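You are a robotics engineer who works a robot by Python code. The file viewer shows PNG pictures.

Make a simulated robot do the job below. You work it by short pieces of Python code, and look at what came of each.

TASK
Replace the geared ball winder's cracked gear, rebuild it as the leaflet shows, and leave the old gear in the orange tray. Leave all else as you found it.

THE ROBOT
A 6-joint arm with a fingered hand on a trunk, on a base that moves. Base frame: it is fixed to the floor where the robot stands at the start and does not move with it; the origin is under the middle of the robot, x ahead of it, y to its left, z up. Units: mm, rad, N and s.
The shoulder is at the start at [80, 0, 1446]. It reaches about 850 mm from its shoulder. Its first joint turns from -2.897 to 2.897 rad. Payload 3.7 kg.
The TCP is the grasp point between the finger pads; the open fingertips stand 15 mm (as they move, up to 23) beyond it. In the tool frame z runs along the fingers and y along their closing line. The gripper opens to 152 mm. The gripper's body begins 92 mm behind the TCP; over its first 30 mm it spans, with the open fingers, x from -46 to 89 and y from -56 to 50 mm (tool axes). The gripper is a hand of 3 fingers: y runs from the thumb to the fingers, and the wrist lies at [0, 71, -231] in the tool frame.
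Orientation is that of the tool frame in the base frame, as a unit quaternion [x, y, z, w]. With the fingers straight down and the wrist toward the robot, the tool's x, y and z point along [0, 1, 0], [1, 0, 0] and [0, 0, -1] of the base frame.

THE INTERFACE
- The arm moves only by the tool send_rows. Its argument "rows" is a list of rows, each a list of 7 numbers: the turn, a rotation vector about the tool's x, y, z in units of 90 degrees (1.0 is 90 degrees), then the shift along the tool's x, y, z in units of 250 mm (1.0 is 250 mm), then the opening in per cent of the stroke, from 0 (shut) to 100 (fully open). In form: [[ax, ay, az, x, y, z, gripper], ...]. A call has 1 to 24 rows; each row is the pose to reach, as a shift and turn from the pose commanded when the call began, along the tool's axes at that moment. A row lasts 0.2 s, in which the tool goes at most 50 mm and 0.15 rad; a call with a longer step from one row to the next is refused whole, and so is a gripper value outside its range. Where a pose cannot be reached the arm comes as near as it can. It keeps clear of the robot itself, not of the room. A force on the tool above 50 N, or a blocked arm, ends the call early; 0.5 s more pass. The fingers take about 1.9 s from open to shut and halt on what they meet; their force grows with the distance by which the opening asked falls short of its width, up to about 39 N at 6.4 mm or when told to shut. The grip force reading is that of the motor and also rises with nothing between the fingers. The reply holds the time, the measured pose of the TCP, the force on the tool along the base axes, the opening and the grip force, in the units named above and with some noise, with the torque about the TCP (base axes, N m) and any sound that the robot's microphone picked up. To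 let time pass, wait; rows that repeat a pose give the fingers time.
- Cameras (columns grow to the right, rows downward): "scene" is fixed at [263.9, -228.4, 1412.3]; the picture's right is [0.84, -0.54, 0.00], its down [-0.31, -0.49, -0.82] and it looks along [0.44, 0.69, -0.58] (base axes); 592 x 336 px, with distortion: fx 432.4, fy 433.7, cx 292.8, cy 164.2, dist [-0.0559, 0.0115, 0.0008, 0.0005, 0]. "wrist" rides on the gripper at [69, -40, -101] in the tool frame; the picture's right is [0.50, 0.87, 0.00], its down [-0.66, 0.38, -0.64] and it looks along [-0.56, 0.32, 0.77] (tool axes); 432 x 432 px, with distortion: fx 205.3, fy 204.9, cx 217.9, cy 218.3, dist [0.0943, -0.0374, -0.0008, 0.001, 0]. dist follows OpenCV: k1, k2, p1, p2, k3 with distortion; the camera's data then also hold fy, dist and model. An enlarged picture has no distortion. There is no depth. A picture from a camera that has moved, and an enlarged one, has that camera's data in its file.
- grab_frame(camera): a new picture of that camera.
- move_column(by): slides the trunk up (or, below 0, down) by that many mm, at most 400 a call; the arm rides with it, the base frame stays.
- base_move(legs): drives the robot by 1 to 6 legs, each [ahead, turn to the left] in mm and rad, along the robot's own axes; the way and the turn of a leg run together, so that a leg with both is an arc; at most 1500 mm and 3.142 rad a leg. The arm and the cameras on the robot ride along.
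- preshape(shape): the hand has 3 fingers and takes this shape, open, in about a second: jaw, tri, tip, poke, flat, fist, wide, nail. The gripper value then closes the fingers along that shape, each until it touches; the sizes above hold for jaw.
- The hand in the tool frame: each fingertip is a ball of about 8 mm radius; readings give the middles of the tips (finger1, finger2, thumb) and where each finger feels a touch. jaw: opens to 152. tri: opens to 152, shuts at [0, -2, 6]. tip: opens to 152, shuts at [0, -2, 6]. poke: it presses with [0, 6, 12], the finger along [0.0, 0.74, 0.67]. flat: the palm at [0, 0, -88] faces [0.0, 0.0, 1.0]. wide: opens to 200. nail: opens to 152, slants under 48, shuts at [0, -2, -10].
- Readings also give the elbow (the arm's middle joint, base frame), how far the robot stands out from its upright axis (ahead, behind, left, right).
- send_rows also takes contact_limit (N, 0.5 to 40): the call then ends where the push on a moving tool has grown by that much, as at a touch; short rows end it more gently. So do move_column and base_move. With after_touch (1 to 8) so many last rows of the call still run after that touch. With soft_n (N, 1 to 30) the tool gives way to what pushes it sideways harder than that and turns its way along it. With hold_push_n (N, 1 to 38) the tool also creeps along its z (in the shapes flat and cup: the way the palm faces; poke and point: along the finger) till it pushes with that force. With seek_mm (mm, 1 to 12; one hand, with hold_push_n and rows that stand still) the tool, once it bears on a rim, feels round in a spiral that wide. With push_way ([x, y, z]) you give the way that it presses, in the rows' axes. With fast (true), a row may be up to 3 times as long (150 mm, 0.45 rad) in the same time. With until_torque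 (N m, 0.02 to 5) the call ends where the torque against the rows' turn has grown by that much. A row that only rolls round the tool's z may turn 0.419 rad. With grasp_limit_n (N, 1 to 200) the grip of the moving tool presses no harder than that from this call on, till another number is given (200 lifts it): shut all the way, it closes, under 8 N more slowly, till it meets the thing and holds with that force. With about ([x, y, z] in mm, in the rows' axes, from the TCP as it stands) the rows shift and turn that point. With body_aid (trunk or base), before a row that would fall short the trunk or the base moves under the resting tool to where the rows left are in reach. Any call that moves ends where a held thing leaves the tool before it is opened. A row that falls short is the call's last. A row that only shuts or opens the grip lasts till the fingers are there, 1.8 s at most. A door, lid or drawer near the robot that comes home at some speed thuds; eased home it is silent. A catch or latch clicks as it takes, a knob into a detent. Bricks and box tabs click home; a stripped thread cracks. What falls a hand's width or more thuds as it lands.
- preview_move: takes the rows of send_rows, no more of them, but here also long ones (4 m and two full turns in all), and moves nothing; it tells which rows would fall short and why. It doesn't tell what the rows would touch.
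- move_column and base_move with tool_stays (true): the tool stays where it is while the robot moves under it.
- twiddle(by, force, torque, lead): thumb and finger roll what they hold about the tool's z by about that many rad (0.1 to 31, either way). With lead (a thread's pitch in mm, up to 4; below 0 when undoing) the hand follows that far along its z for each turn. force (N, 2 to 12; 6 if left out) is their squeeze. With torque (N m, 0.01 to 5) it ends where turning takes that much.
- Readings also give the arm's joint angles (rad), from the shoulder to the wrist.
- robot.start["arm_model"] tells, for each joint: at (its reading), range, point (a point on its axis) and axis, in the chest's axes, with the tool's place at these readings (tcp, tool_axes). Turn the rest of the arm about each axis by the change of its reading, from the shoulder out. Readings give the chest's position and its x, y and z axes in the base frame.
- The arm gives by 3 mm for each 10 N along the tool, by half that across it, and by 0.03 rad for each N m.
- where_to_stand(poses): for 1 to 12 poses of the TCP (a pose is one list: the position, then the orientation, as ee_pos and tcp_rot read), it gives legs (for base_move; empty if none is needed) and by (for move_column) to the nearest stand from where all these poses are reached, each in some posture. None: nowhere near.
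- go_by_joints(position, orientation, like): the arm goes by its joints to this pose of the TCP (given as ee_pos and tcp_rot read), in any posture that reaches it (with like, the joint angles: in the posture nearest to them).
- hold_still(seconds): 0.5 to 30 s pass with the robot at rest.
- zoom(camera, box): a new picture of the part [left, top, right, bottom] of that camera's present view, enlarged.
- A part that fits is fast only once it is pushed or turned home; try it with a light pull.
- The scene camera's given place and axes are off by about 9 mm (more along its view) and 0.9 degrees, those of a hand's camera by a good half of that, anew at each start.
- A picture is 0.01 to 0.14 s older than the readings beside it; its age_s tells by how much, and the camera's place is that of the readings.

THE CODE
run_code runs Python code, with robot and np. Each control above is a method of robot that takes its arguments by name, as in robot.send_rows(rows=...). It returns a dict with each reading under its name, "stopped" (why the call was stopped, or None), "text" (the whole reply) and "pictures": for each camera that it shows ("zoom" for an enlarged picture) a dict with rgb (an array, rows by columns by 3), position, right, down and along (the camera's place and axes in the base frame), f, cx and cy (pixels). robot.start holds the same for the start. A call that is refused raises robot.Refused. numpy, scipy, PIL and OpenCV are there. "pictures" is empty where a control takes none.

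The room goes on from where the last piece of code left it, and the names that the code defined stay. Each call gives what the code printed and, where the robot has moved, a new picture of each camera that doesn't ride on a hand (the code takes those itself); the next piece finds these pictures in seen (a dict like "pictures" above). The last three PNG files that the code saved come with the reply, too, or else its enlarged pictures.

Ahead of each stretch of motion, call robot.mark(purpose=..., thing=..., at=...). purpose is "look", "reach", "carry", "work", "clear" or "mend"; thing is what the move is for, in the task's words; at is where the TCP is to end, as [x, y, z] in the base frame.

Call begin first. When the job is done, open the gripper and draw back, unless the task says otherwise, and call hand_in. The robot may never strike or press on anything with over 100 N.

Request:
begin()

```text
The code runs in /workdir/runs/start0.
time: 0.0
ee_pos: [406.4, 440.3, 1092.0]
tcp_rot: [0.707, 0.708, 0.0, -0.001]
wrist_force: [-1.0, -0.6, -0.3]
ft_torque: [-0.01, -0.02, 0.04]
grip_width: 151.9
gripper_force: 0.1
shape: jaw
fingertips: [[72.7, 41.3, 6.1], [-72.8, 42.0, 5.4], [0.1, -83.5, 6.3]]
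joint angles: [-0.836, 1.213, 0.0, 0.351, 0.555, -2.011, 0.962]
elbow: [299.7, 247.3, 1359.7]
trunk travel left (down, up): [-806.0, 34.0]
robot x, y, heading: [2.5, 2.4, 0.001]
stands out: [539.0, 268.0, 536.0, 304.0]
chest position: [-0.6, 0.1, 1446.0]
chest axes: [[1.0, 0.0, 0.0], [0.0, 1.0, -0.0002], [0.0, 0.0002, 1.0]]
at 0 s; pictures: scene
```

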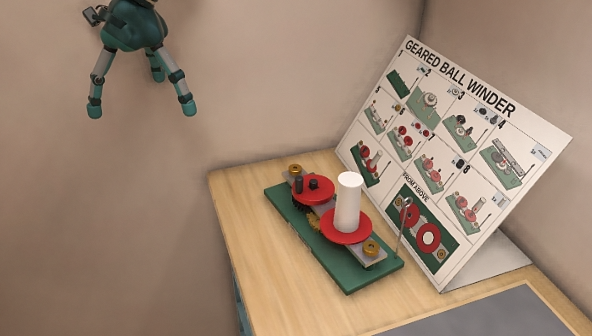

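```python
from PIL import Image
import cv2, json
print({k:v for k,v in robot.start.items() if k not in('pictures','text')})
def sv(p,name,s=1):
    im=Image.fromarray(p['rgb'])
    if s!=1: im=im.resize((int(im.width*s),int(im.height*s)),Image.LANCZOS)
    im.save(name)
z=robot.zoom(camera='scene',box=[330,20,580,300]); 
print({k:(v if k!='rgb' else v.shape) for k,v in z['pictures']['zoom'].items()})
sv(z['pictures']['zoom'],'a.png')
z=robot.zoom(camera='scene',box=[250,150,430,300]); sv(z['pictures']['zoom'],'b.png')
w=robot.grab_frame(camera='wrist'); sv(w['pictures']['wrist'],'c.png',2)
print({k:(v if k!='rgb' else v.shape) for k,v in w['pictures']['wrist'].items()})
```

```text
{'stopped': None, 'time': 0.0, 'ee_pos': [406.4, 440.3, 1092.0], 'tcp_rot': [0.707, 0.708, 0.0, -0.001], 'wrist_force': [-1.0, -0.6, -0.3], 'ft_torque': [-0.01, -0.02, 0.04], 'grip_width': 151.9, 'gripper_force': 0.1, 'shape': 'jaw', 'fingertips': [[72.7, 41.3, 6.1], [-72.8, 42.0, 5.4], [0.1, -83.5, 6.3]], 'joint angles': [-0.836, 1.213, 0.0, 0.351, 0.555, -2.011, 0.962], 'elbow': [299.7, 247.3, 1359.7], 'trunk travel left (down, up)': [-806.0, 34.0], 'robot x, y, heading': [2.5, 2.4, 0.001], 'stands out': [539.0, 268.0, 536.0, 304.0], 'chest position': [-0.6, 0.1, 1446.0], 'chest axes': [[1.0, 0.0, 0.0], [0.0, 1.0, -0.0002], [0.0, 0.0002, 1.0]], 'arm_model': {'at': [-0.83671, 1.21353, 0.0, 0.35029, 0.55554, -2.0101, 0.96185], 'range': [[-2.86234, 2.86234], [-1.15192, 2.16421], [0.0, 0.0], [0.03491, 2.56563], [-2.86234, 2.86234], [-2.00713, 0.95993], [-3.00197, 3.00197]], 'point': [[80.0, -0.3, 98.3], [80.0, -0.2, 0.1], [144.2, 71.0, -35.7], [302.4, 246.3, -86.4], [358.3, 308.3, -122.1], [477.5, 440.4, -123.3], [432.5, 440.4, -176.9]], 'axis': [[0.0, 0.0002, -1.0], [0.7425, -0.6699, -0.0001],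 [0.0, 0.0, 0.0], [0.7425, -0.6699, -0.0001], [0.6699, 0.7425, -0.0068], [0.6284, -0.5718, -0.5274], [-0.6428, 0.0002, -0.766]], 'slides': [False, False, False, False, False, False, False], 'tcp': [406.8, 440.5, -353.8], 'tool_axes': [[0.0, 1.0, 0.0002], [1.0, 0.0, 0.0], [0.0, 0.0002, -1.0]]}}
{'position': array([ 263.9, -228.4, 1412.3]), 'right': array([ 0.8408, -0.5413,  0.    ]), 'down': array([-0.3124, -0.4854, -0.8166]), 'along': array([ 0.442 ,  0.6866, -0.5772]), 'f': 503.9, 'cx': 225.2, 'cy': 172.6, 'age_s': 0.036, 'rgb': (335, 592, 3)}
{'position': array([ 366.1,  510.1, 1190.9]), 'right': array([ 8.666e-01,  4.990e-01, -2.000e-04]), 'down': array([ 0.3819, -0.663 ,  0.6439]), 'along': array([ 0.3212, -0.5581, -0.7652]), 'f': 205.3, 'cx': 217.9, 'cy': 218.3, 'fy': 204.9, 'dist': array([ 0.0943, -0.0374, -0.0008,  0.001 ,  0.    ]), 'model': 'radial', 'age_s': 0.04, 'rgb': (432, 432, 3)}
at 0 s; pictures: a.png, b.png, c.png
```

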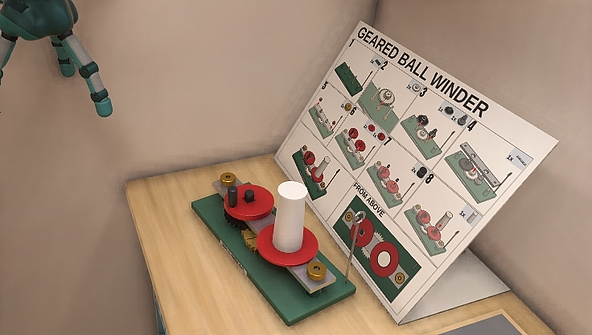

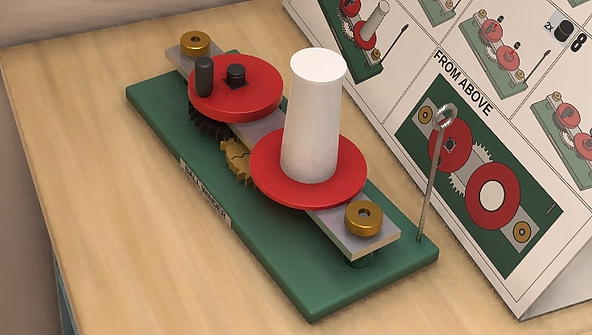

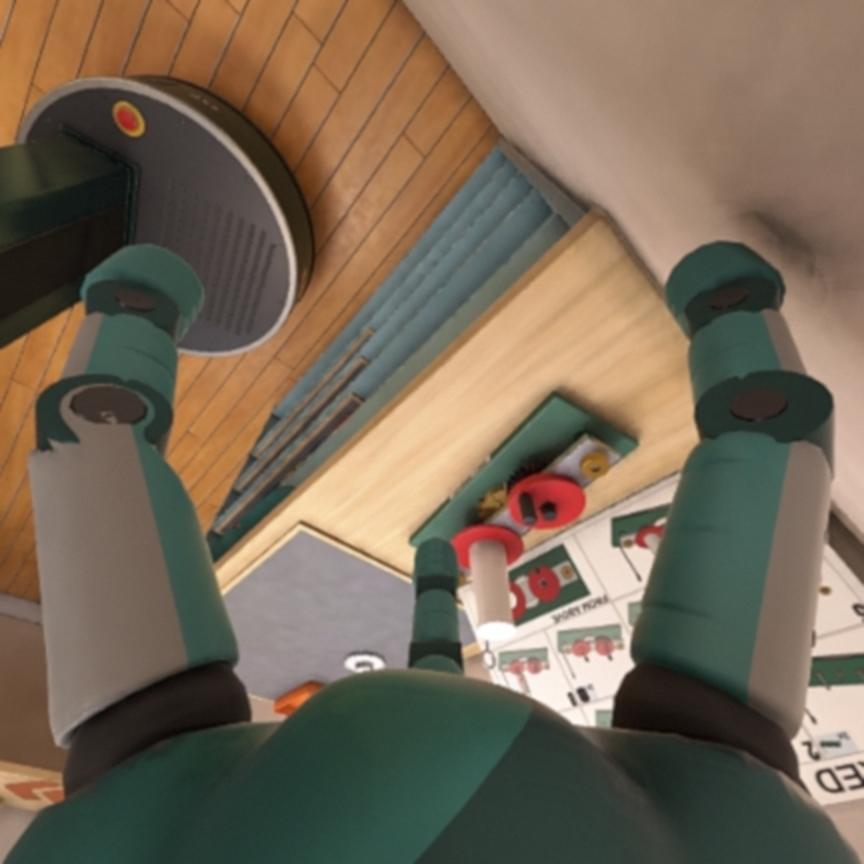

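```python
def zz(box,name,cam='scene',s=2):
    z=robot.zoom(camera=cam,box=box)['pictures']['zoom']; sv(z,name,s); return z
zz([360,45,460,115],'a.png');zz([430,85,560,175],'b.png');zz([345,85,445,165],'c.png')
```

```text
at 0 s; pictures: a.png, b.png, c.png
```

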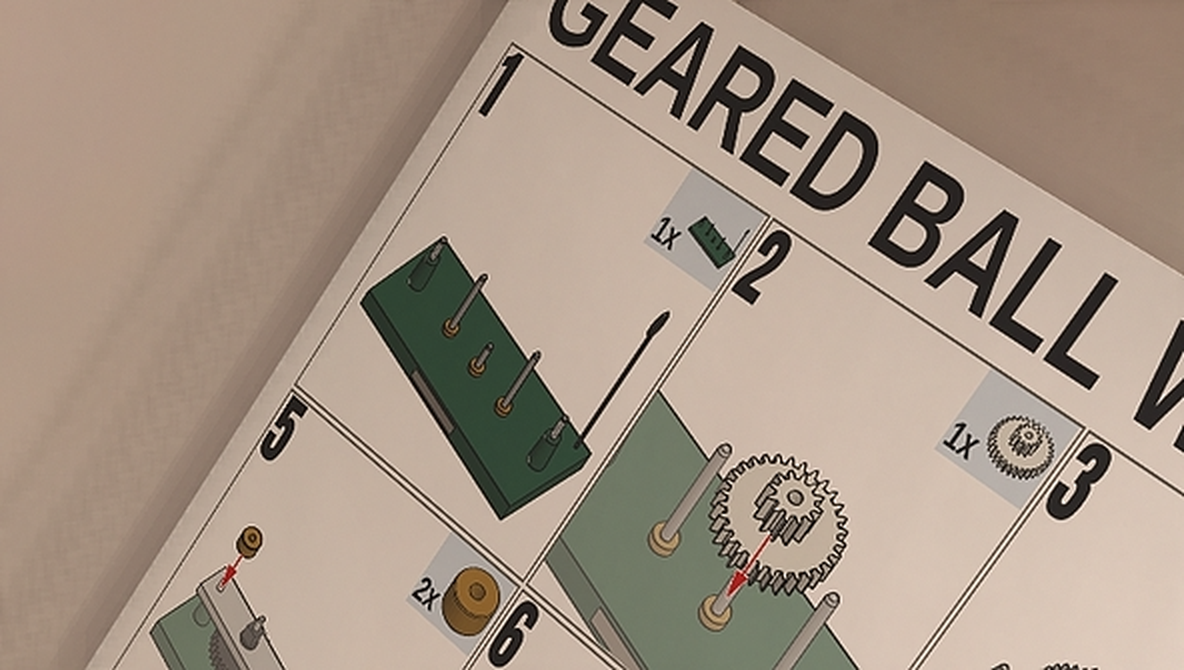

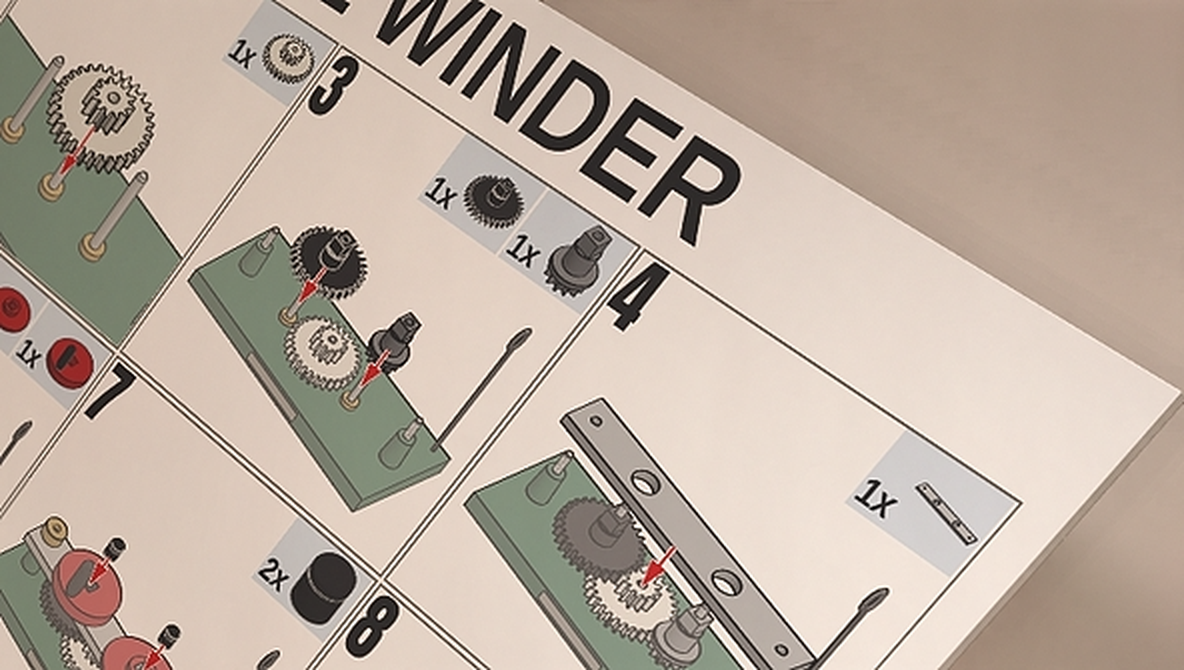

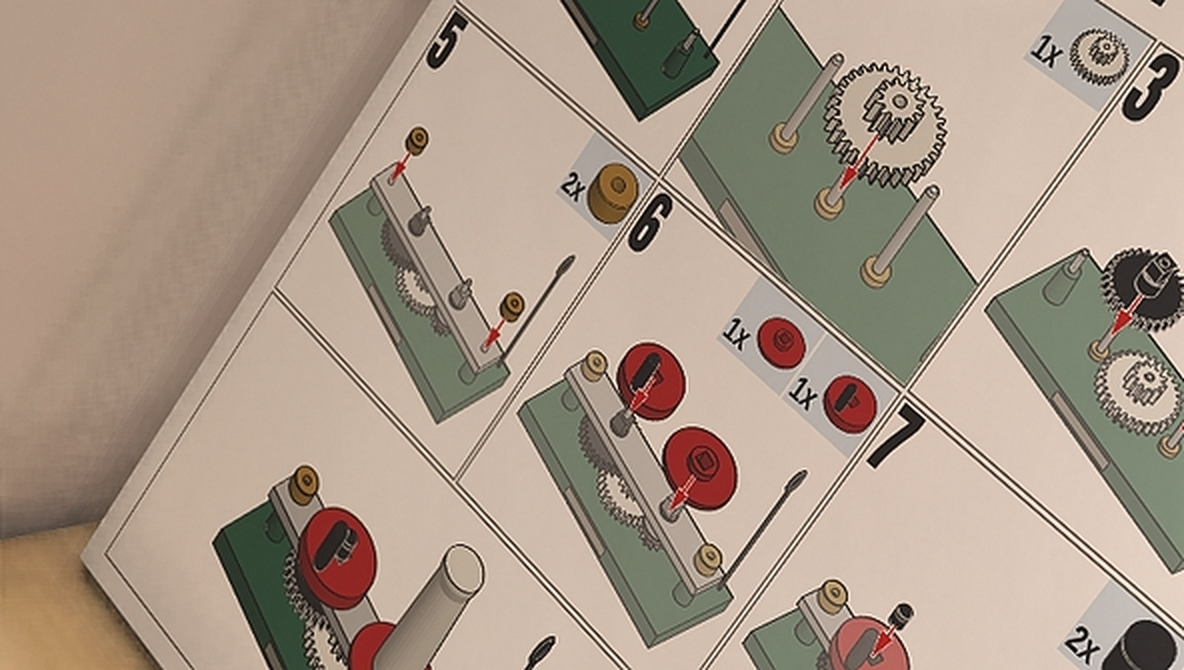

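```python
zz([405,135,515,245],'a.png');zz([375,165,475,275],'b.png');zz([265,155,365,235],'c.png')
```

```text
at 0 s; pictures: a.png, b.png, c.png
```

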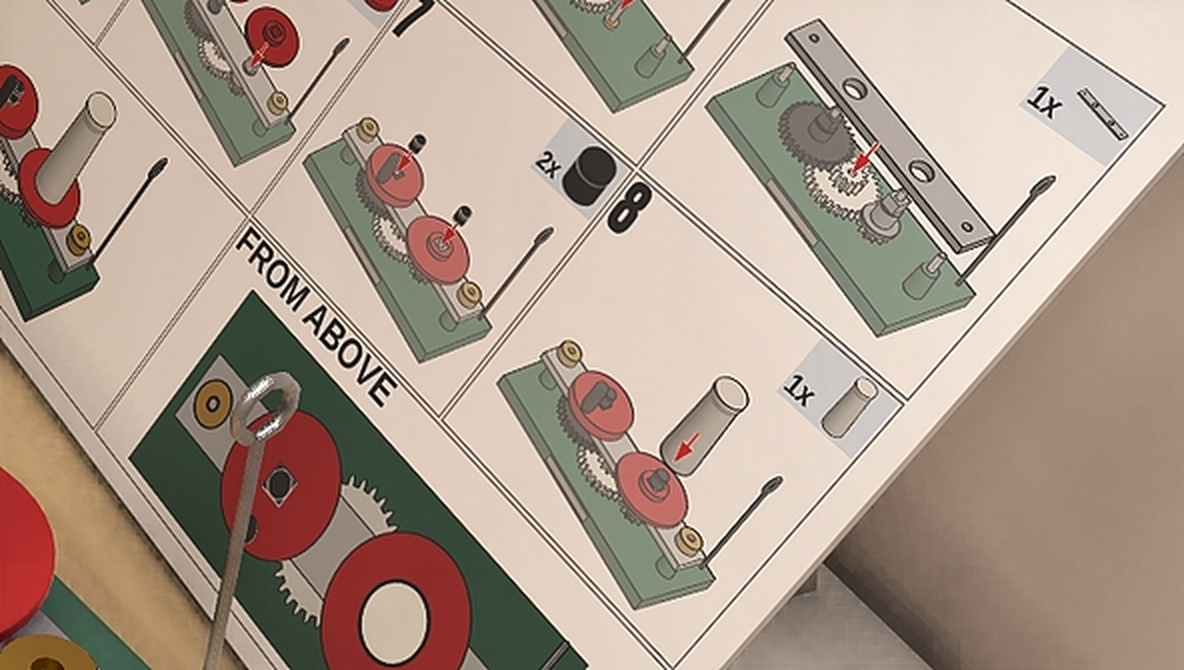

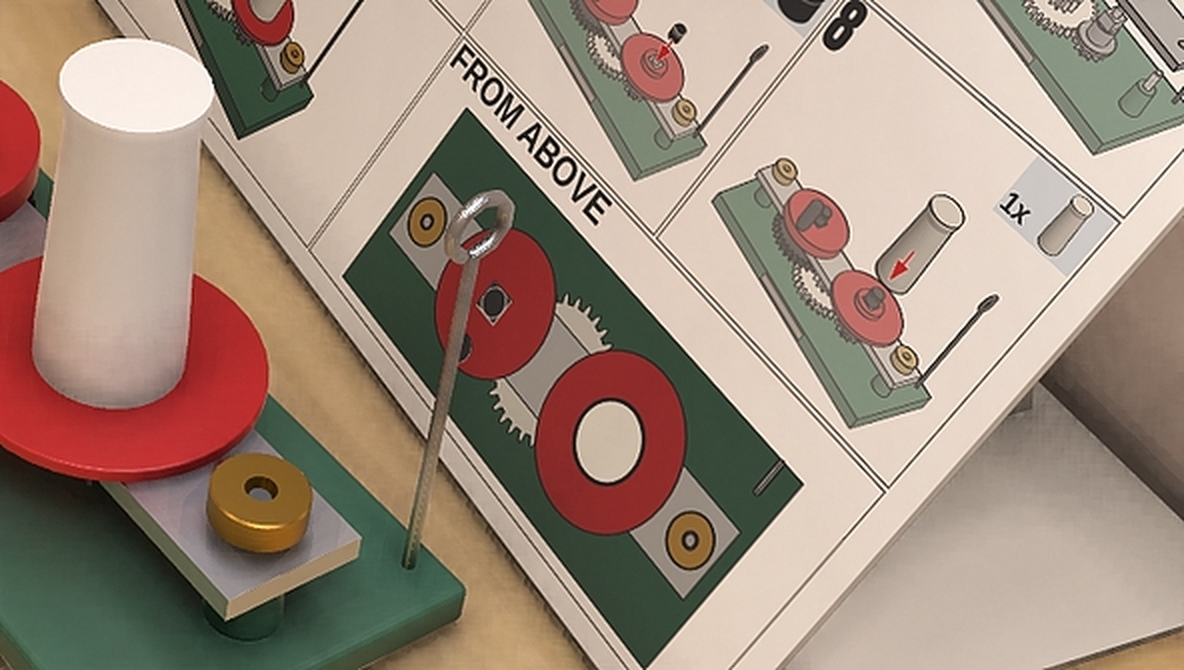

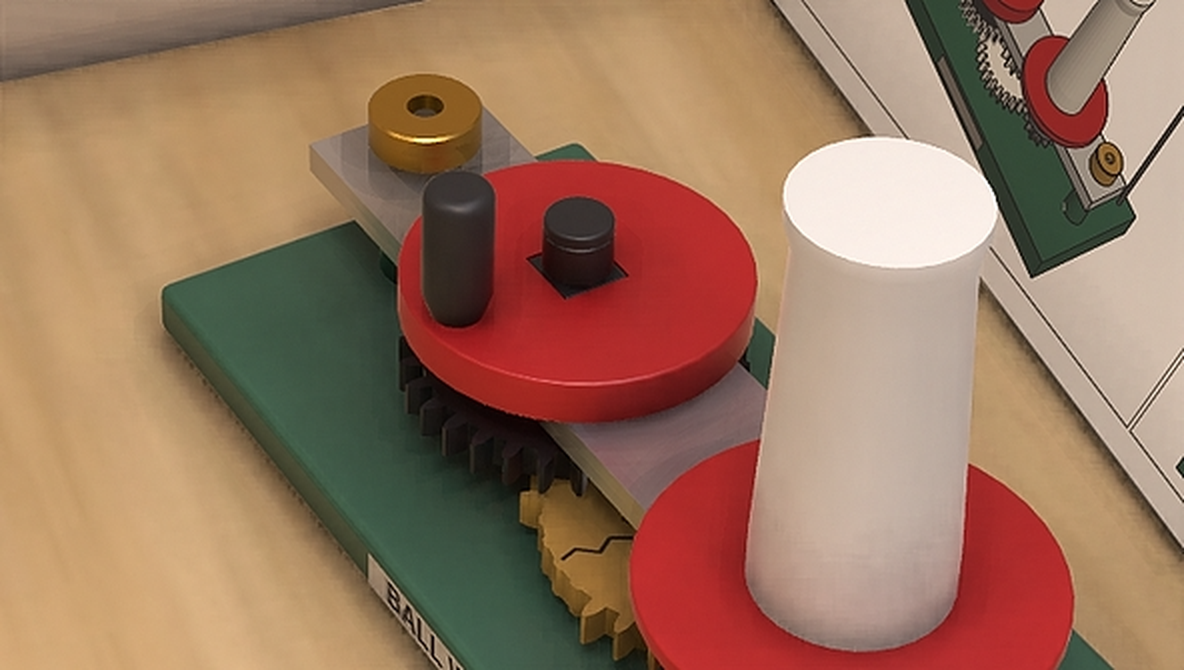

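```python
zz([310,190,420,290],'a.png');zz([100,240,260,380],'b.png','wrist');zz([200,180,330,310],'c.png','wrist')
```

```text
at 0 s; pictures: a.png, b.png, c.png
```

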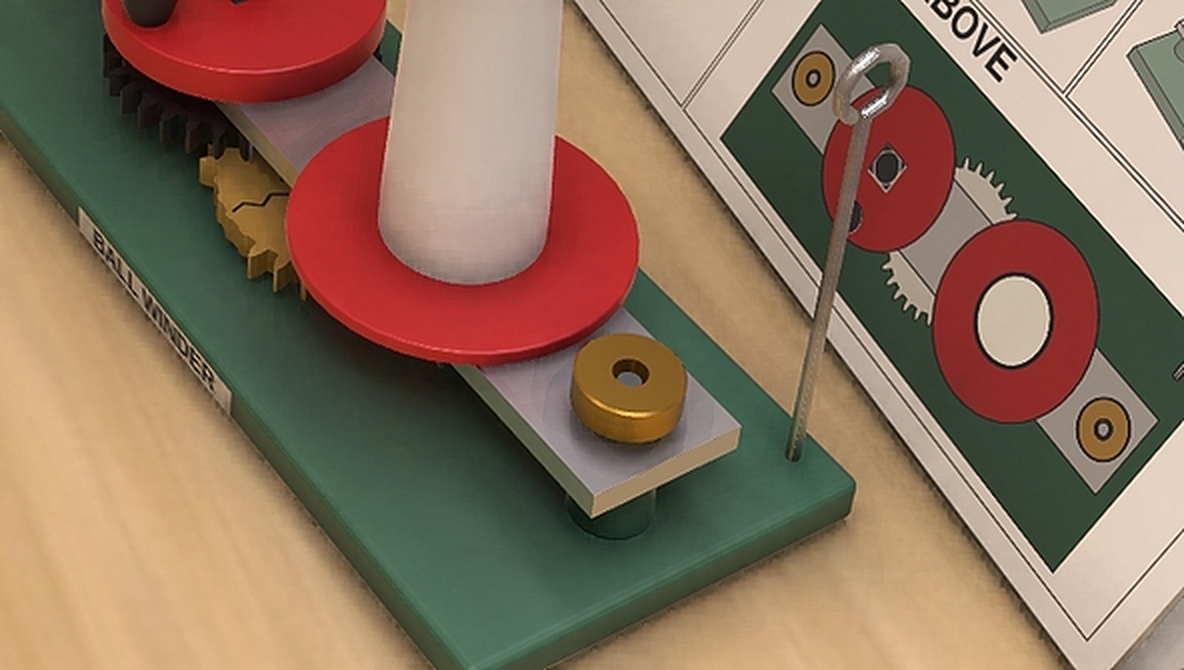

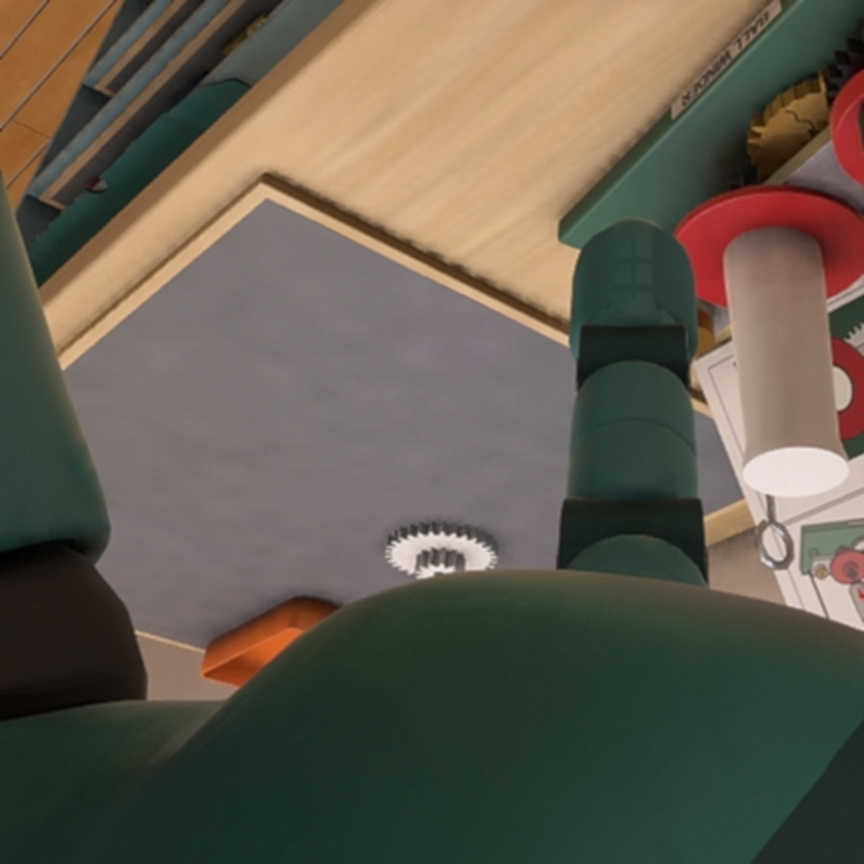

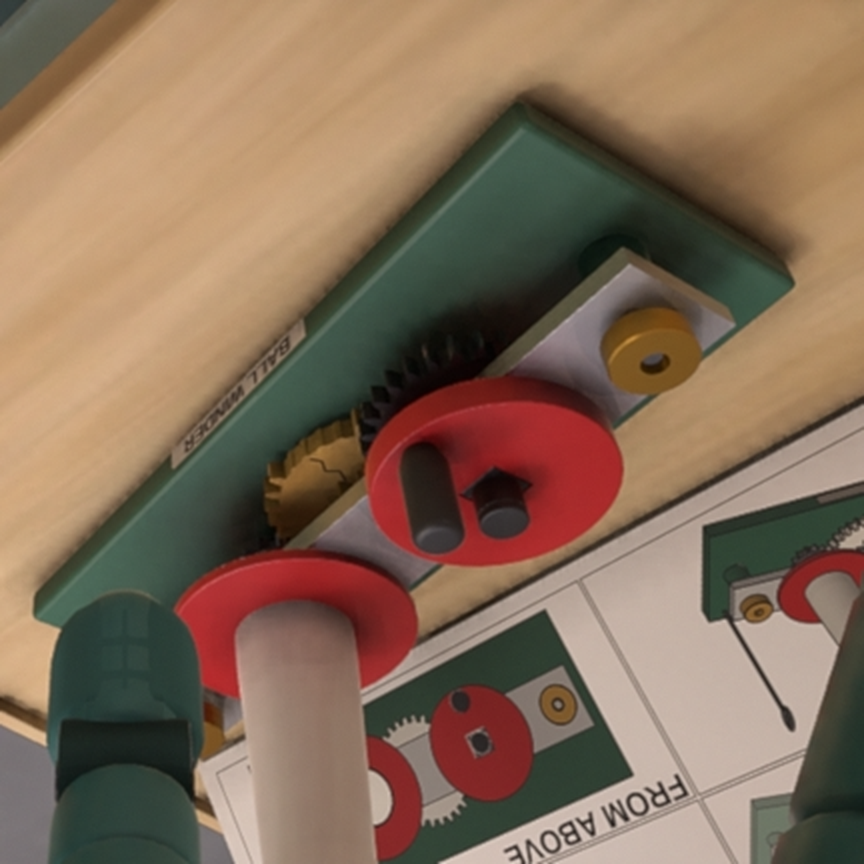

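```python
from scipy.spatial.transform import Rotation as Rot
from scipy.optimize import least_squares
np.set_printoptions(precision=1,suppress=True,linewidth=160)
def ray(p,u,v,s=1):
    u=(u+0.5)/s-0.5; v=(v+0.5)/s-0.5
    x=(u-p['cx'])/p['f']; y=(v-p['cy'])/p.get('fy',p['f'])
    if 'dist' in p:
        x,y=cv2.undistortPoints(np.array([[[x,y]]],float),np.eye(3),np.array(p['dist'],float))[0,0]
    d=np.array(p['right'])*x+np.array(p['down'])*y+np.array(p['along'])
    return np.array(p['position'],float),d/np.linalg.norm(d)
def tri(rs):
    A=np.zeros((3,3));b=np.zeros(3)
    for o,d in rs:
        M=np.eye(3)-np.outer(d,d);A+=M;b+=M@o
    P=np.linalg.solve(A,b)
    return P,np.array([np.linalg.norm(np.cross(P-o,d)) for o,d in rs])
def onz(r,z):
    o,d=r; return o+d*(z-o[2])/d[2]
S1=robot.zoom(camera='scene',box=[265,155,365,235])['pictures']['zoom']
S2=robot.zoom(camera='scene',box=[310,190,420,290])['pictures']['zoom']
W1=robot.zoom(camera='wrist',box=[200,180,330,310])['pictures']['zoom']
W2=robot.zoom(camera='wrist',box=[100,240,260,380])['pictures']['zoom']
for n,a,b in [('nutL',(S1,425,104),(W1,655,361)),('cap',(S1,579,217),(W1,503,519)),('handle',(S1,458,187),(W1,437,537)),('corner',(S1,165,290),(W1,522,108)),('spool',(S1,890,202),(W2,795,472)),('corner2',(S1,581,146),(W1,790,280)),('bridgecorner',(S1,311,145),(W1,630,262)),('eye',(S2,872,82),(W2,775,545))]:
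    print(n,*tri([ray(*a,2),ray(*b,2)]))
W0=robot.grab_frame(camera='wrist')['pictures']['wrist']
print(robot.start['pictures']['scene'].keys())
```

```text
nutL [636.5 347.9 914.5] [5.2 5.2]
cap [633.8 281.5 925.3] [5. 5.]
handle [602.8 283.1 945.3] [4.9 4.9]
corner [579.  375.3 865.6] [5.6 5.6]
spool [630.1 176.7 998.6] [4. 4.]
corner2 [695.7 367.1 865.8] [6.1 6.1]
bridgecorner [615.6 365.2 900.8] [4.8 4.8]
eye [677.   97.  986.8] [3.6 3.6]
dict_keys(['position', 'right', 'down', 'along', 'f', 'cx', 'cy', 'fy', 'dist', 'model', 'age_s', 'rgb'])
at 0 s; pictures: 015_zoom.png, 016_zoom.png, 017_zoom.png
```

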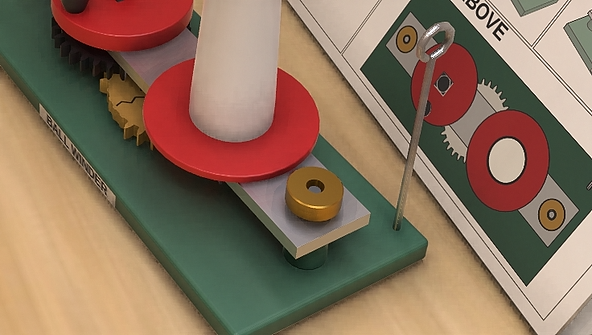

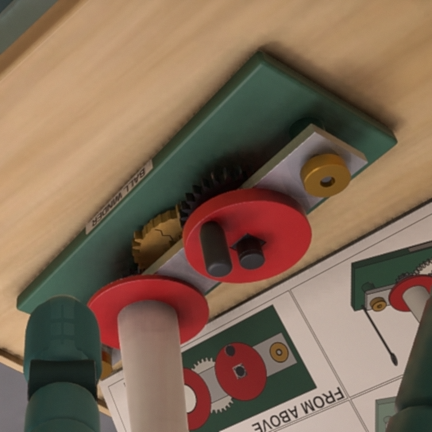

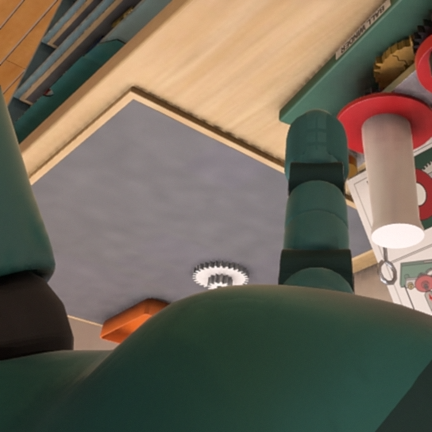

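```python
S0=robot.start['pictures']['scene']
for n,uv in [('matcorner',(266,185)),('gear',(441,548)),('tray1',(205,655)),('tray2',(300,598)),('matfar',(150,638)),('matright',(740,505)),('tableedge',(42,290)),('tableedge2',(345,0))]:
    print(n,onz(ray(W2,*uv,2),856))
for n,uv in [('tablecorner',(208,172)),('table2',(255,335)),('leafL',(335,152)),('leafR',(441,292)),('leafback',(532,263)),('mat',(527,283)),('mat2',(380,332)),('baseFL',(264,195)),('baseFR',(347,295)),('baseBR',(403,266))]:
    print(n,onz(ray(S0,*uv),852))
for n,uv in [('leaftopL',(408,35)),('leaftopR',(573,138))]:
    for z in (1000,1050,1100,1150): print(n,onz(ray(S0,*uv),z))
print(robot.start['arm_model'])
zz([0,160,432,432],'a.png','wrist');
```

```text
matcorner [430.1  51.5 856. ]
gear [ 665.4 -281.   856. ]
tray1 [ 581.6 -569.6  856. ]
tray2 [ 609.4 -416.3  856. ]
matfar [ 532.7 -554.4  856. ]
matright [ 810.  -119.5  856. ]
tableedge [356.6 -91.3 856. ]
tableedge2 [420.  182.8 856. ]
tablecorner [520.5 514.  852. ]
table2 [415.4 108.3 852. ]
leafL [802.6 426.1 852. ]
leafR [701.2  13.9 852. ]
leafback [880.3 -31.6 852. ]
mat [833.9 -52.6 852. ]
mat2 [571.   13.5 852. ]
baseFL [584.8 378.6 852. ]
baseFR [571.8  91.8 852. ]
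baseBR [688.7  86.9 852. ]
leaftopL [1211.2  625.9 1000. ]
leaftopL [1096.3  522.3 1050. ]
leaftopL [ 981.4  418.7 1100. ]
leaftopL [ 866.6  315.1 1150. ]
leaftopR [1061.4   52.2 1000. ]
leaftopR [ 964.6   18.1 1050. ]
leaftopR [ 867.9  -15.9 1100. ]
leaftopR [ 771.2  -49.9 1150. ]
{'at': [-0.83671, 1.21353, 0.0, 0.35029, 0.55554, -2.0101, 0.96185], 'range': [[-2.86234, 2.86234], [-1.15192, 2.16421], [0.0, 0.0], [0.03491, 2.56563], [-2.86234, 2.86234], [-2.00713, 0.95993], [-3.00197, 3.00197]], 'point': [[80.0, -0.3, 98.3], [80.0, -0.2, 0.1], [144.2, 71.0, -35.7], [302.4, 246.3, -86.4], [358.3, 308.3, -122.1], [477.5, 440.4, -123.3], [432.5, 440.4, -176.9]], 'axis': [[0.0, 0.0002, -1.0], [0.7425, -0.6699, -0.0001], [0.0, 0.0, 0.0], [0.7425, -0.6699, -0.0001], [0.6699, 0.7425, -0.0068], [0.6284, -0.5718, -0.5274], [-0.6428, 0.0002, -0.766]], 'slides': [False, False, False, False, False, False, False], 'tcp': [406.8, 440.5, -353.8], 'tool_axes': [[0.0, 1.0, 0.0002], [1.0, 0.0, 0.0], [0.0, 0.0002, -1.0]]}
at 0 s; pictures: a.png
```

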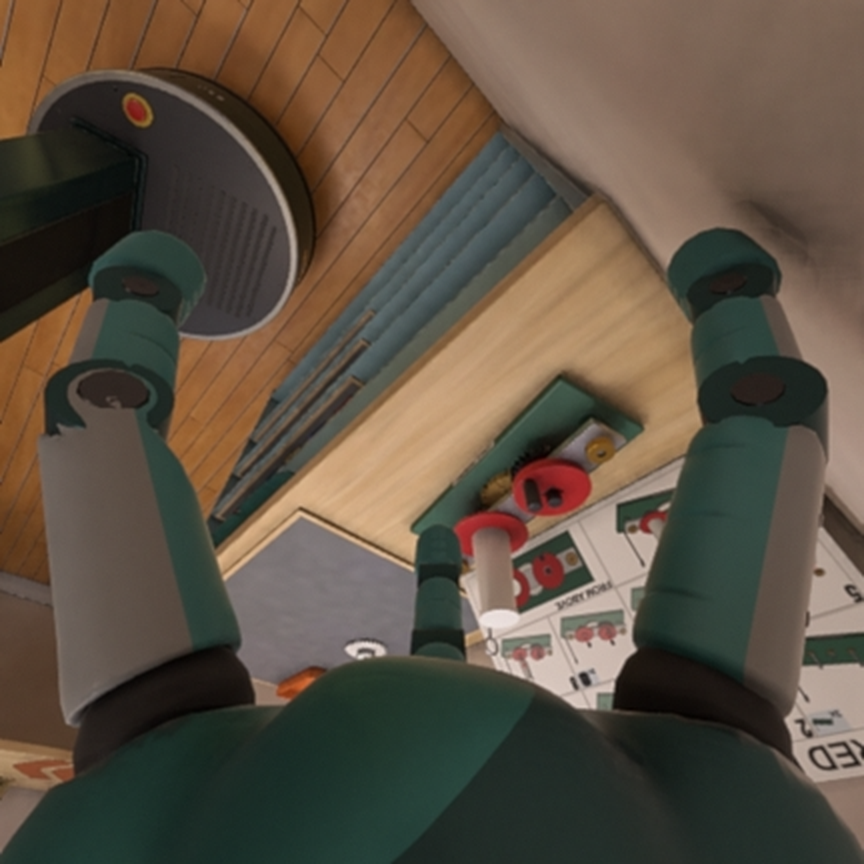

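```python
AM=robot.start['arm_model']
_at=np.array(AM['at']);_pt=np.array(AM['point']);_ax=np.array(AM['axis']);_rg=np.array(AM['range'])
_R0=np.array(AM['tool_axes']).T; _p0=np.array(AM['tcp'])
JI=[0,1,3,4,5,6]
def rod(a,t):
    K=np.array([[0,-a[2],a[1]],[a[2],0,-a[0]],[-a[1],a[0],0]]);return np.eye(3)+np.sin(t)*K+(1-np.cos(t))*K@K
def fk(q,full=False):
    R=np.eye(3);t=np.zeros(3);pts=[];axs=[]
    for i in JI:
        a=_ax[i]/np.linalg.norm(_ax[i]); pts.append(R@_pt[i]+t); axs.append(R@a)
        Ri=rod(a,q[i]-_at[i]); t=t+R@(_pt[i]-Ri@_pt[i]); R=R@Ri
    if full: return R@_p0+t,R@_R0,np.array(pts),np.array(axs)
    return R@_p0+t,R@_R0
def Rdown(yaw):
    # yaw in degrees: heading of the tool's y (thumb->fingers) in the base frame
    a=np.radians(yaw); y=np.array([np.cos(a),np.sin(a),0]); z=np.array([0,0,-1.]); return np.column_stack([np.cross(y,z),y,z])
def ik(p,R,q0,it=40):
    q=np.array(q0,float)
    for k in range(it):
        pp,RR,pts,axs=fk(q,True)
        e=np.r_[(p-pp)/200,Rot.from_matrix(R@RR.T).as_rotvec()]
        if np.linalg.norm(e)<1e-3: return q,True
        J=np.vstack([np.cross(axs,pp-pts).T/200,axs.T])
        dq=np.linalg.solve(J.T@J+1e-3*np.eye(6),J.T@e); m=np.abs(dq).max()
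        if m>0.4: dq*=0.4/m
        q[JI]=np.clip(q[JI]+dq,_rg[JI,0],_rg[JI,1])
    return q,False
def margin(q): return np.min(np.minimum(q[JI]-_rg[JI,0],_rg[JI,1]-q[JI]))
rng=np.random.default_rng(0)
seeds=[_at]+[np.array([0,.6,0,1.2,a,b,c]) for a,b,c in [(0,-1,0),(1,-1,2),(-1,-1,-2),(1.5,-1,-1.5),(-1.5,-1,1.5),(0,-1,2.8),(0,-1,-2.8),(0,.5,0)]]
def best(p,R,chest):
    b=None
    for s in seeds:
        q,ok=ik(np.array(p)-chest,R,s,25)
        if ok and (b is None or margin(q)>margin(b)): b=q
    return b
np.set_printoptions(precision=2)
T={'nutL':(636,348,912),'spool':(630,177,1080),'nutR':(627,115,912),'gearmid':(631,225,880),'mat':(520,-60,865),'new':(665,-281,865),'tray':(610,-470,890)}
for ch in [(0,0,1446),(0,0,1300),(0,0,1200)]:
    print('chest',ch)
    for n,p in T.items():
        out=[]
        for yaw in range(-180,180,30):
            q=best(p,Rdown(yaw),np.array(ch)); out.append('  -- ' if q is None else '%5.2f'%margin(q))
        print('%8s'%n,*out)
```

```text
chest (0, 0, 1446)
    nutL   --    --    --    --    --    --    --    --    --    --    --    -- 
   spool  0.18  0.08  0.53  0.36   --    --    --    --    --    --   0.32  0.50
    nutR  0.18  0.34  0.56   --    --    --    --    --    --    --    --   0.65
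 gearmid   --    --    --    --    --    --    --    --    --    --    --    -- 
     mat  0.06  0.76  0.63  0.38  0.28   --    --    --   0.30  0.50  0.77  0.42
     new   --    --    --    --    --    --    --    --    --    --    --    -- 
    tray   --    --    --    --    --    --    --    --    --    --    --    -- 
chest (0, 0, 1300)
    nutL   --    --    --    --    --    --    --    --    --    --    --    -- 
   spool  0.10  0.03  0.23  0.09   --    --    --    --    --    --   0.06  0.21
    nutR  0.08  0.19  0.49  0.30  0.20   --    --    --    --   0.18  0.34  0.53
 gearmid  0.33  0.03  0.64  0.45   --    --    --    --    --    --    --   0.70
     mat   --   0.44  0.21   --    --    --    --    --    --   0.08  0.33  0.25
     new   --    --    --    --    --    --    --    --    --    --    --    -- 
    tray   --    --    --    --    --    --    --    --    --    --    --    -- 
chest (0, 0, 1200)
    nutL  0.51   --   0.43   --    --    --    --    --    --    --    --    -- 
   spool  0.07  0.00  0.11  0.01   --    --    --    --    --    --    --   0.09
    nutR  0.04  0.13  0.27  0.09   --    --    --    --    --    --   0.13  0.30
 gearmid  0.24   --   0.50  0.35   --    --    --    --    --    --   0.30  0.44
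     mat   --   0.14   --    --    --    --    --    --    --    --   0.07  0.15
     new  0.40   --    --    --    --    --    --    --    --    --   0.49   -- 
    tray   --    --    --    --    --    --    --    --    --    --    --    --
at 0 s; pictures: none, as the robot has not moved
```

```python
A=zz([0,20,180,200],'a.png','wrist');B=zz([90,50,310,290],'b.png','wrist');C=zz([190,150,330,336],'c.png')
for z in (150,250,300):
    print(z,[onz(ray(W0,u,v,2),z)[:2].round() for u,v in [(20,140),(110,78),(200,110),(270,185),(303,270),(270,338),(200,353),(135,165)]])
print(onz(ray(W0,500,145,2),0),onz(ray(W0,275,420,2),0),onz(ray(W0,405,0,2),0),onz(ray(W0,597,210,2),852),onz(ray(W0,218,575,2),852))
```

```text
150 [array([-300.,    6.]), array([-152.,  201.]), array([ -1., 236.]), array([145., 183.]), array([258.,  49.]), array([ 236., -170.]), array([  86., -312.]), array([-99.,  75.])]
250 [array([-236.,   55.]), array([-102.,  231.]), array([ 34., 263.]), array([166., 214.]), array([268.,  94.]), array([ 249., -104.]), array([ 113., -233.]), array([-55., 117.])]
300 [array([-204.,   79.]), array([-77., 246.]), array([ 52., 276.]), array([177., 230.]), array([273., 116.]), array([255., -72.]), array([ 126., -193.]), array([-32., 138.])]
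[551.92 481.36   0.  ] [ 319.83 -579.88    0.  ] [259.52 571.55   0.  ] [501.74 505.54 852.  ] [ 364.87 -121.74  852.  ]
at 0 s; pictures: a.png, b.png, c.png
```

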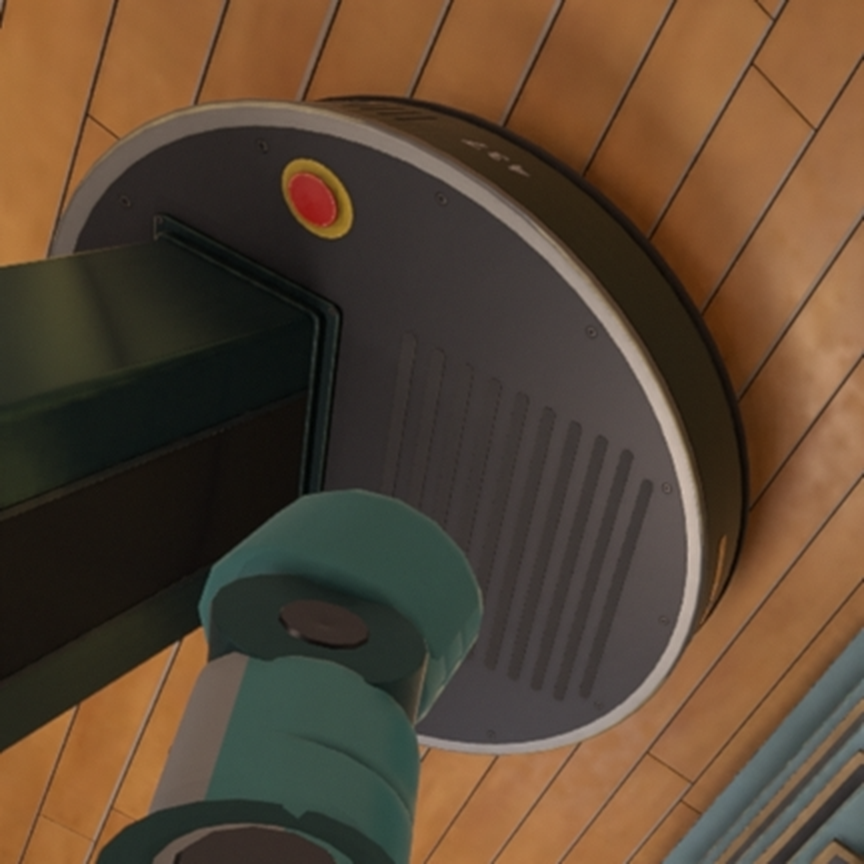

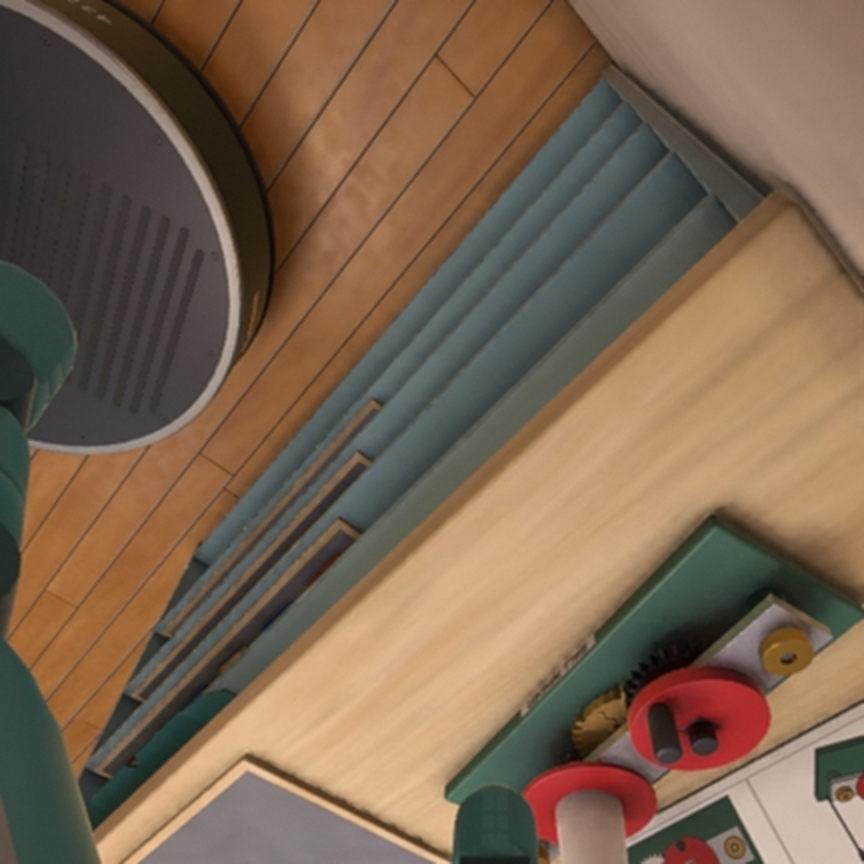

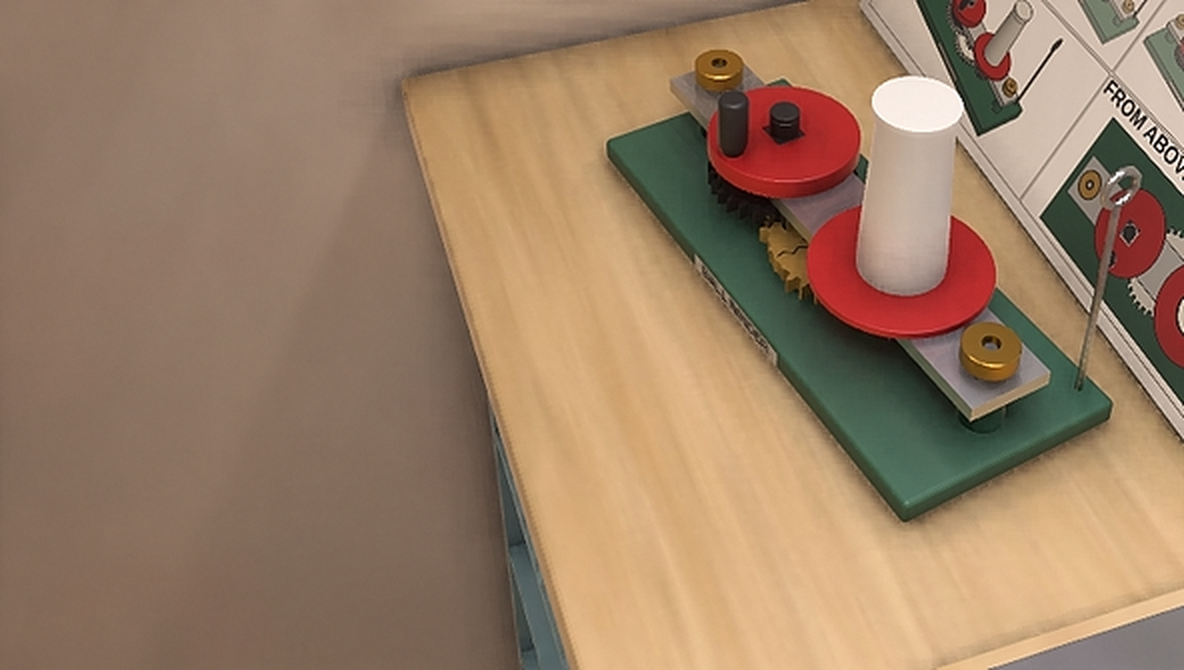

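```python
T={'nutL':(636,348,912),'nutL+':(636,348,970),'crank':(633,281,920),'spool':(630,177,985),'spool+':(630,177,1060),'nutR':(627,115,912),'gearmid':(631,225,880),'gearmid+':(631,225,980),'mat':(520,-60,865),'mat2':(650,-60,865),'new':(665,-281,865),'tray':(600,-470,890)}
print(' '*8,*['%5d'%y for y in range(-260,-40,20)])
for ch in [(70,0,1380),(70,0,1320),(70,0,1260)]:
    print('chest',ch)
    for n,p in T.items():
        out=[]
        for yaw in range(-260,-40,20):
            q=best(p,Rdown(yaw),np.array(ch)); out.append('  -- ' if q is None else '%5.2f'%margin(q))
        print('%8s'%n,*out)
```

```text
-260  -240  -220  -200  -180  -160  -140  -120  -100   -80   -60
chest (70, 0, 1380)
    nutL   --    --    --    --   0.66  0.24   --   0.45  0.54   --    -- 
   nutL+   --    --    --   0.66  0.59  0.18   --   0.36  0.72  0.55   -- 
   crank   --    --   0.55  0.68  0.49  0.08  0.07  0.48  0.69  0.55   -- 
   spool   --   0.15  0.30  0.44  0.20   --   0.20  0.44  0.31  0.15  0.00
  spool+   --    --   0.14  0.24  0.15   --   0.14  0.25  0.14  0.00   -- 
    nutR  0.17  0.33  0.50  0.50  0.13   --   0.37  0.56  0.39  0.23  0.08
 gearmid   --   0.49  0.61  0.76  0.42   --   0.20  0.62  0.69  0.54  0.37
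gearmid+  0.05  0.18  0.33  0.47  0.30   --   0.13  0.47  0.40  0.26  0.11
     mat  0.30  0.49  0.49  0.09  0.06  0.46  0.51  0.31  0.12   --    -- 
    mat2  0.51  0.67  0.58  0.16  0.02  0.45  0.72  0.56  0.41  0.32   -- 
     new   --   0.52  0.18  0.10  0.56   --    --    --    --    --    -- 
    tray   --    --    --    --    --    --    --    --    --    --    -- 
chest (70, 0, 1320)
    nutL   --    --    --   0.66  0.58  0.18   --   0.36  0.71  0.56   -- 
   nutL+   --    --   0.41  0.50  0.50  0.15   --   0.30  0.56  0.45  0.27
   crank   --   0.26  0.38  0.51  0.42  0.05  0.04  0.41  0.51  0.38  0.26
   spool   --   0.03  0.17  0.28  0.16   --   0.15  0.28  0.17  0.03   -- 
  spool+   --    --   0.02  0.11  0.11   --   0.10  0.11  0.02   --    -- 
    nutR  0.02  0.18  0.34  0.42  0.09   --   0.31  0.39  0.24  0.08   -- 
 gearmid  0.17  0.28  0.43  0.58  0.34   --   0.15  0.52  0.51  0.36  0.22
gearmid+   --   0.05  0.19  0.32  0.25   --   0.09  0.37  0.26  0.13   -- 
     mat  0.13  0.31  0.40  0.06  0.03  0.37  0.32  0.15   --    --    -- 
    mat2  0.33  0.50  0.49  0.12   --   0.37  0.54  0.39  0.22  0.08   -- 
     new  0.69  0.55  0.12  0.06  0.49  0.72   --    --    --    --    -- 
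    tray   --    --    --    --    --    --    --    --    --    --    -- 
chest (70, 0, 1260)
    nutL   --    --   0.40  0.49  0.50  0.14   --   0.30  0.55  0.45  0.30
   nutL+   --    --   0.27  0.37  0.44  0.12   --   0.26  0.42  0.32  0.25
   crank  0.02  0.11  0.24  0.37  0.35  0.03  0.02  0.35  0.37  0.24  0.11
   spool   --    --   0.05  0.14  0.12   --   0.11  0.14  0.05   --    -- 
  spool+   --    --    --    --   0.03   --   0.03   --    --    --    -- 
    nutR   --   0.05  0.19  0.30  0.06   --   0.25  0.23  0.10   --    -- 
 gearmid   --   0.13  0.28  0.41  0.28   --   0.11  0.44  0.35  0.21  0.06
gearmid+   --    --   0.08  0.18  0.20   --   0.06  0.22  0.14  0.02   -- 
     mat   --   0.13  0.25  0.02   --   0.26  0.14   --    --    --    -- 
    mat2  0.19  0.34  0.41  0.08   --   0.31  0.38  0.24  0.08   --    -- 
     new  0.59  0.46  0.08  0.03  0.41  0.60  0.49   --    --    --    -- 
    tray   --   0.18  0.01  0.40   --    --    --    --    --    --    --
at 0 s; pictures: none, as the robot has not moved
```

```python
A=zz([60,0,220,125],'a.png');B=zz([425,150,485,200],'b.png');C=zz([385,110,445,150],'c.png')
```

```text
at 0 s; pictures: a.png, b.png, c.png
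```

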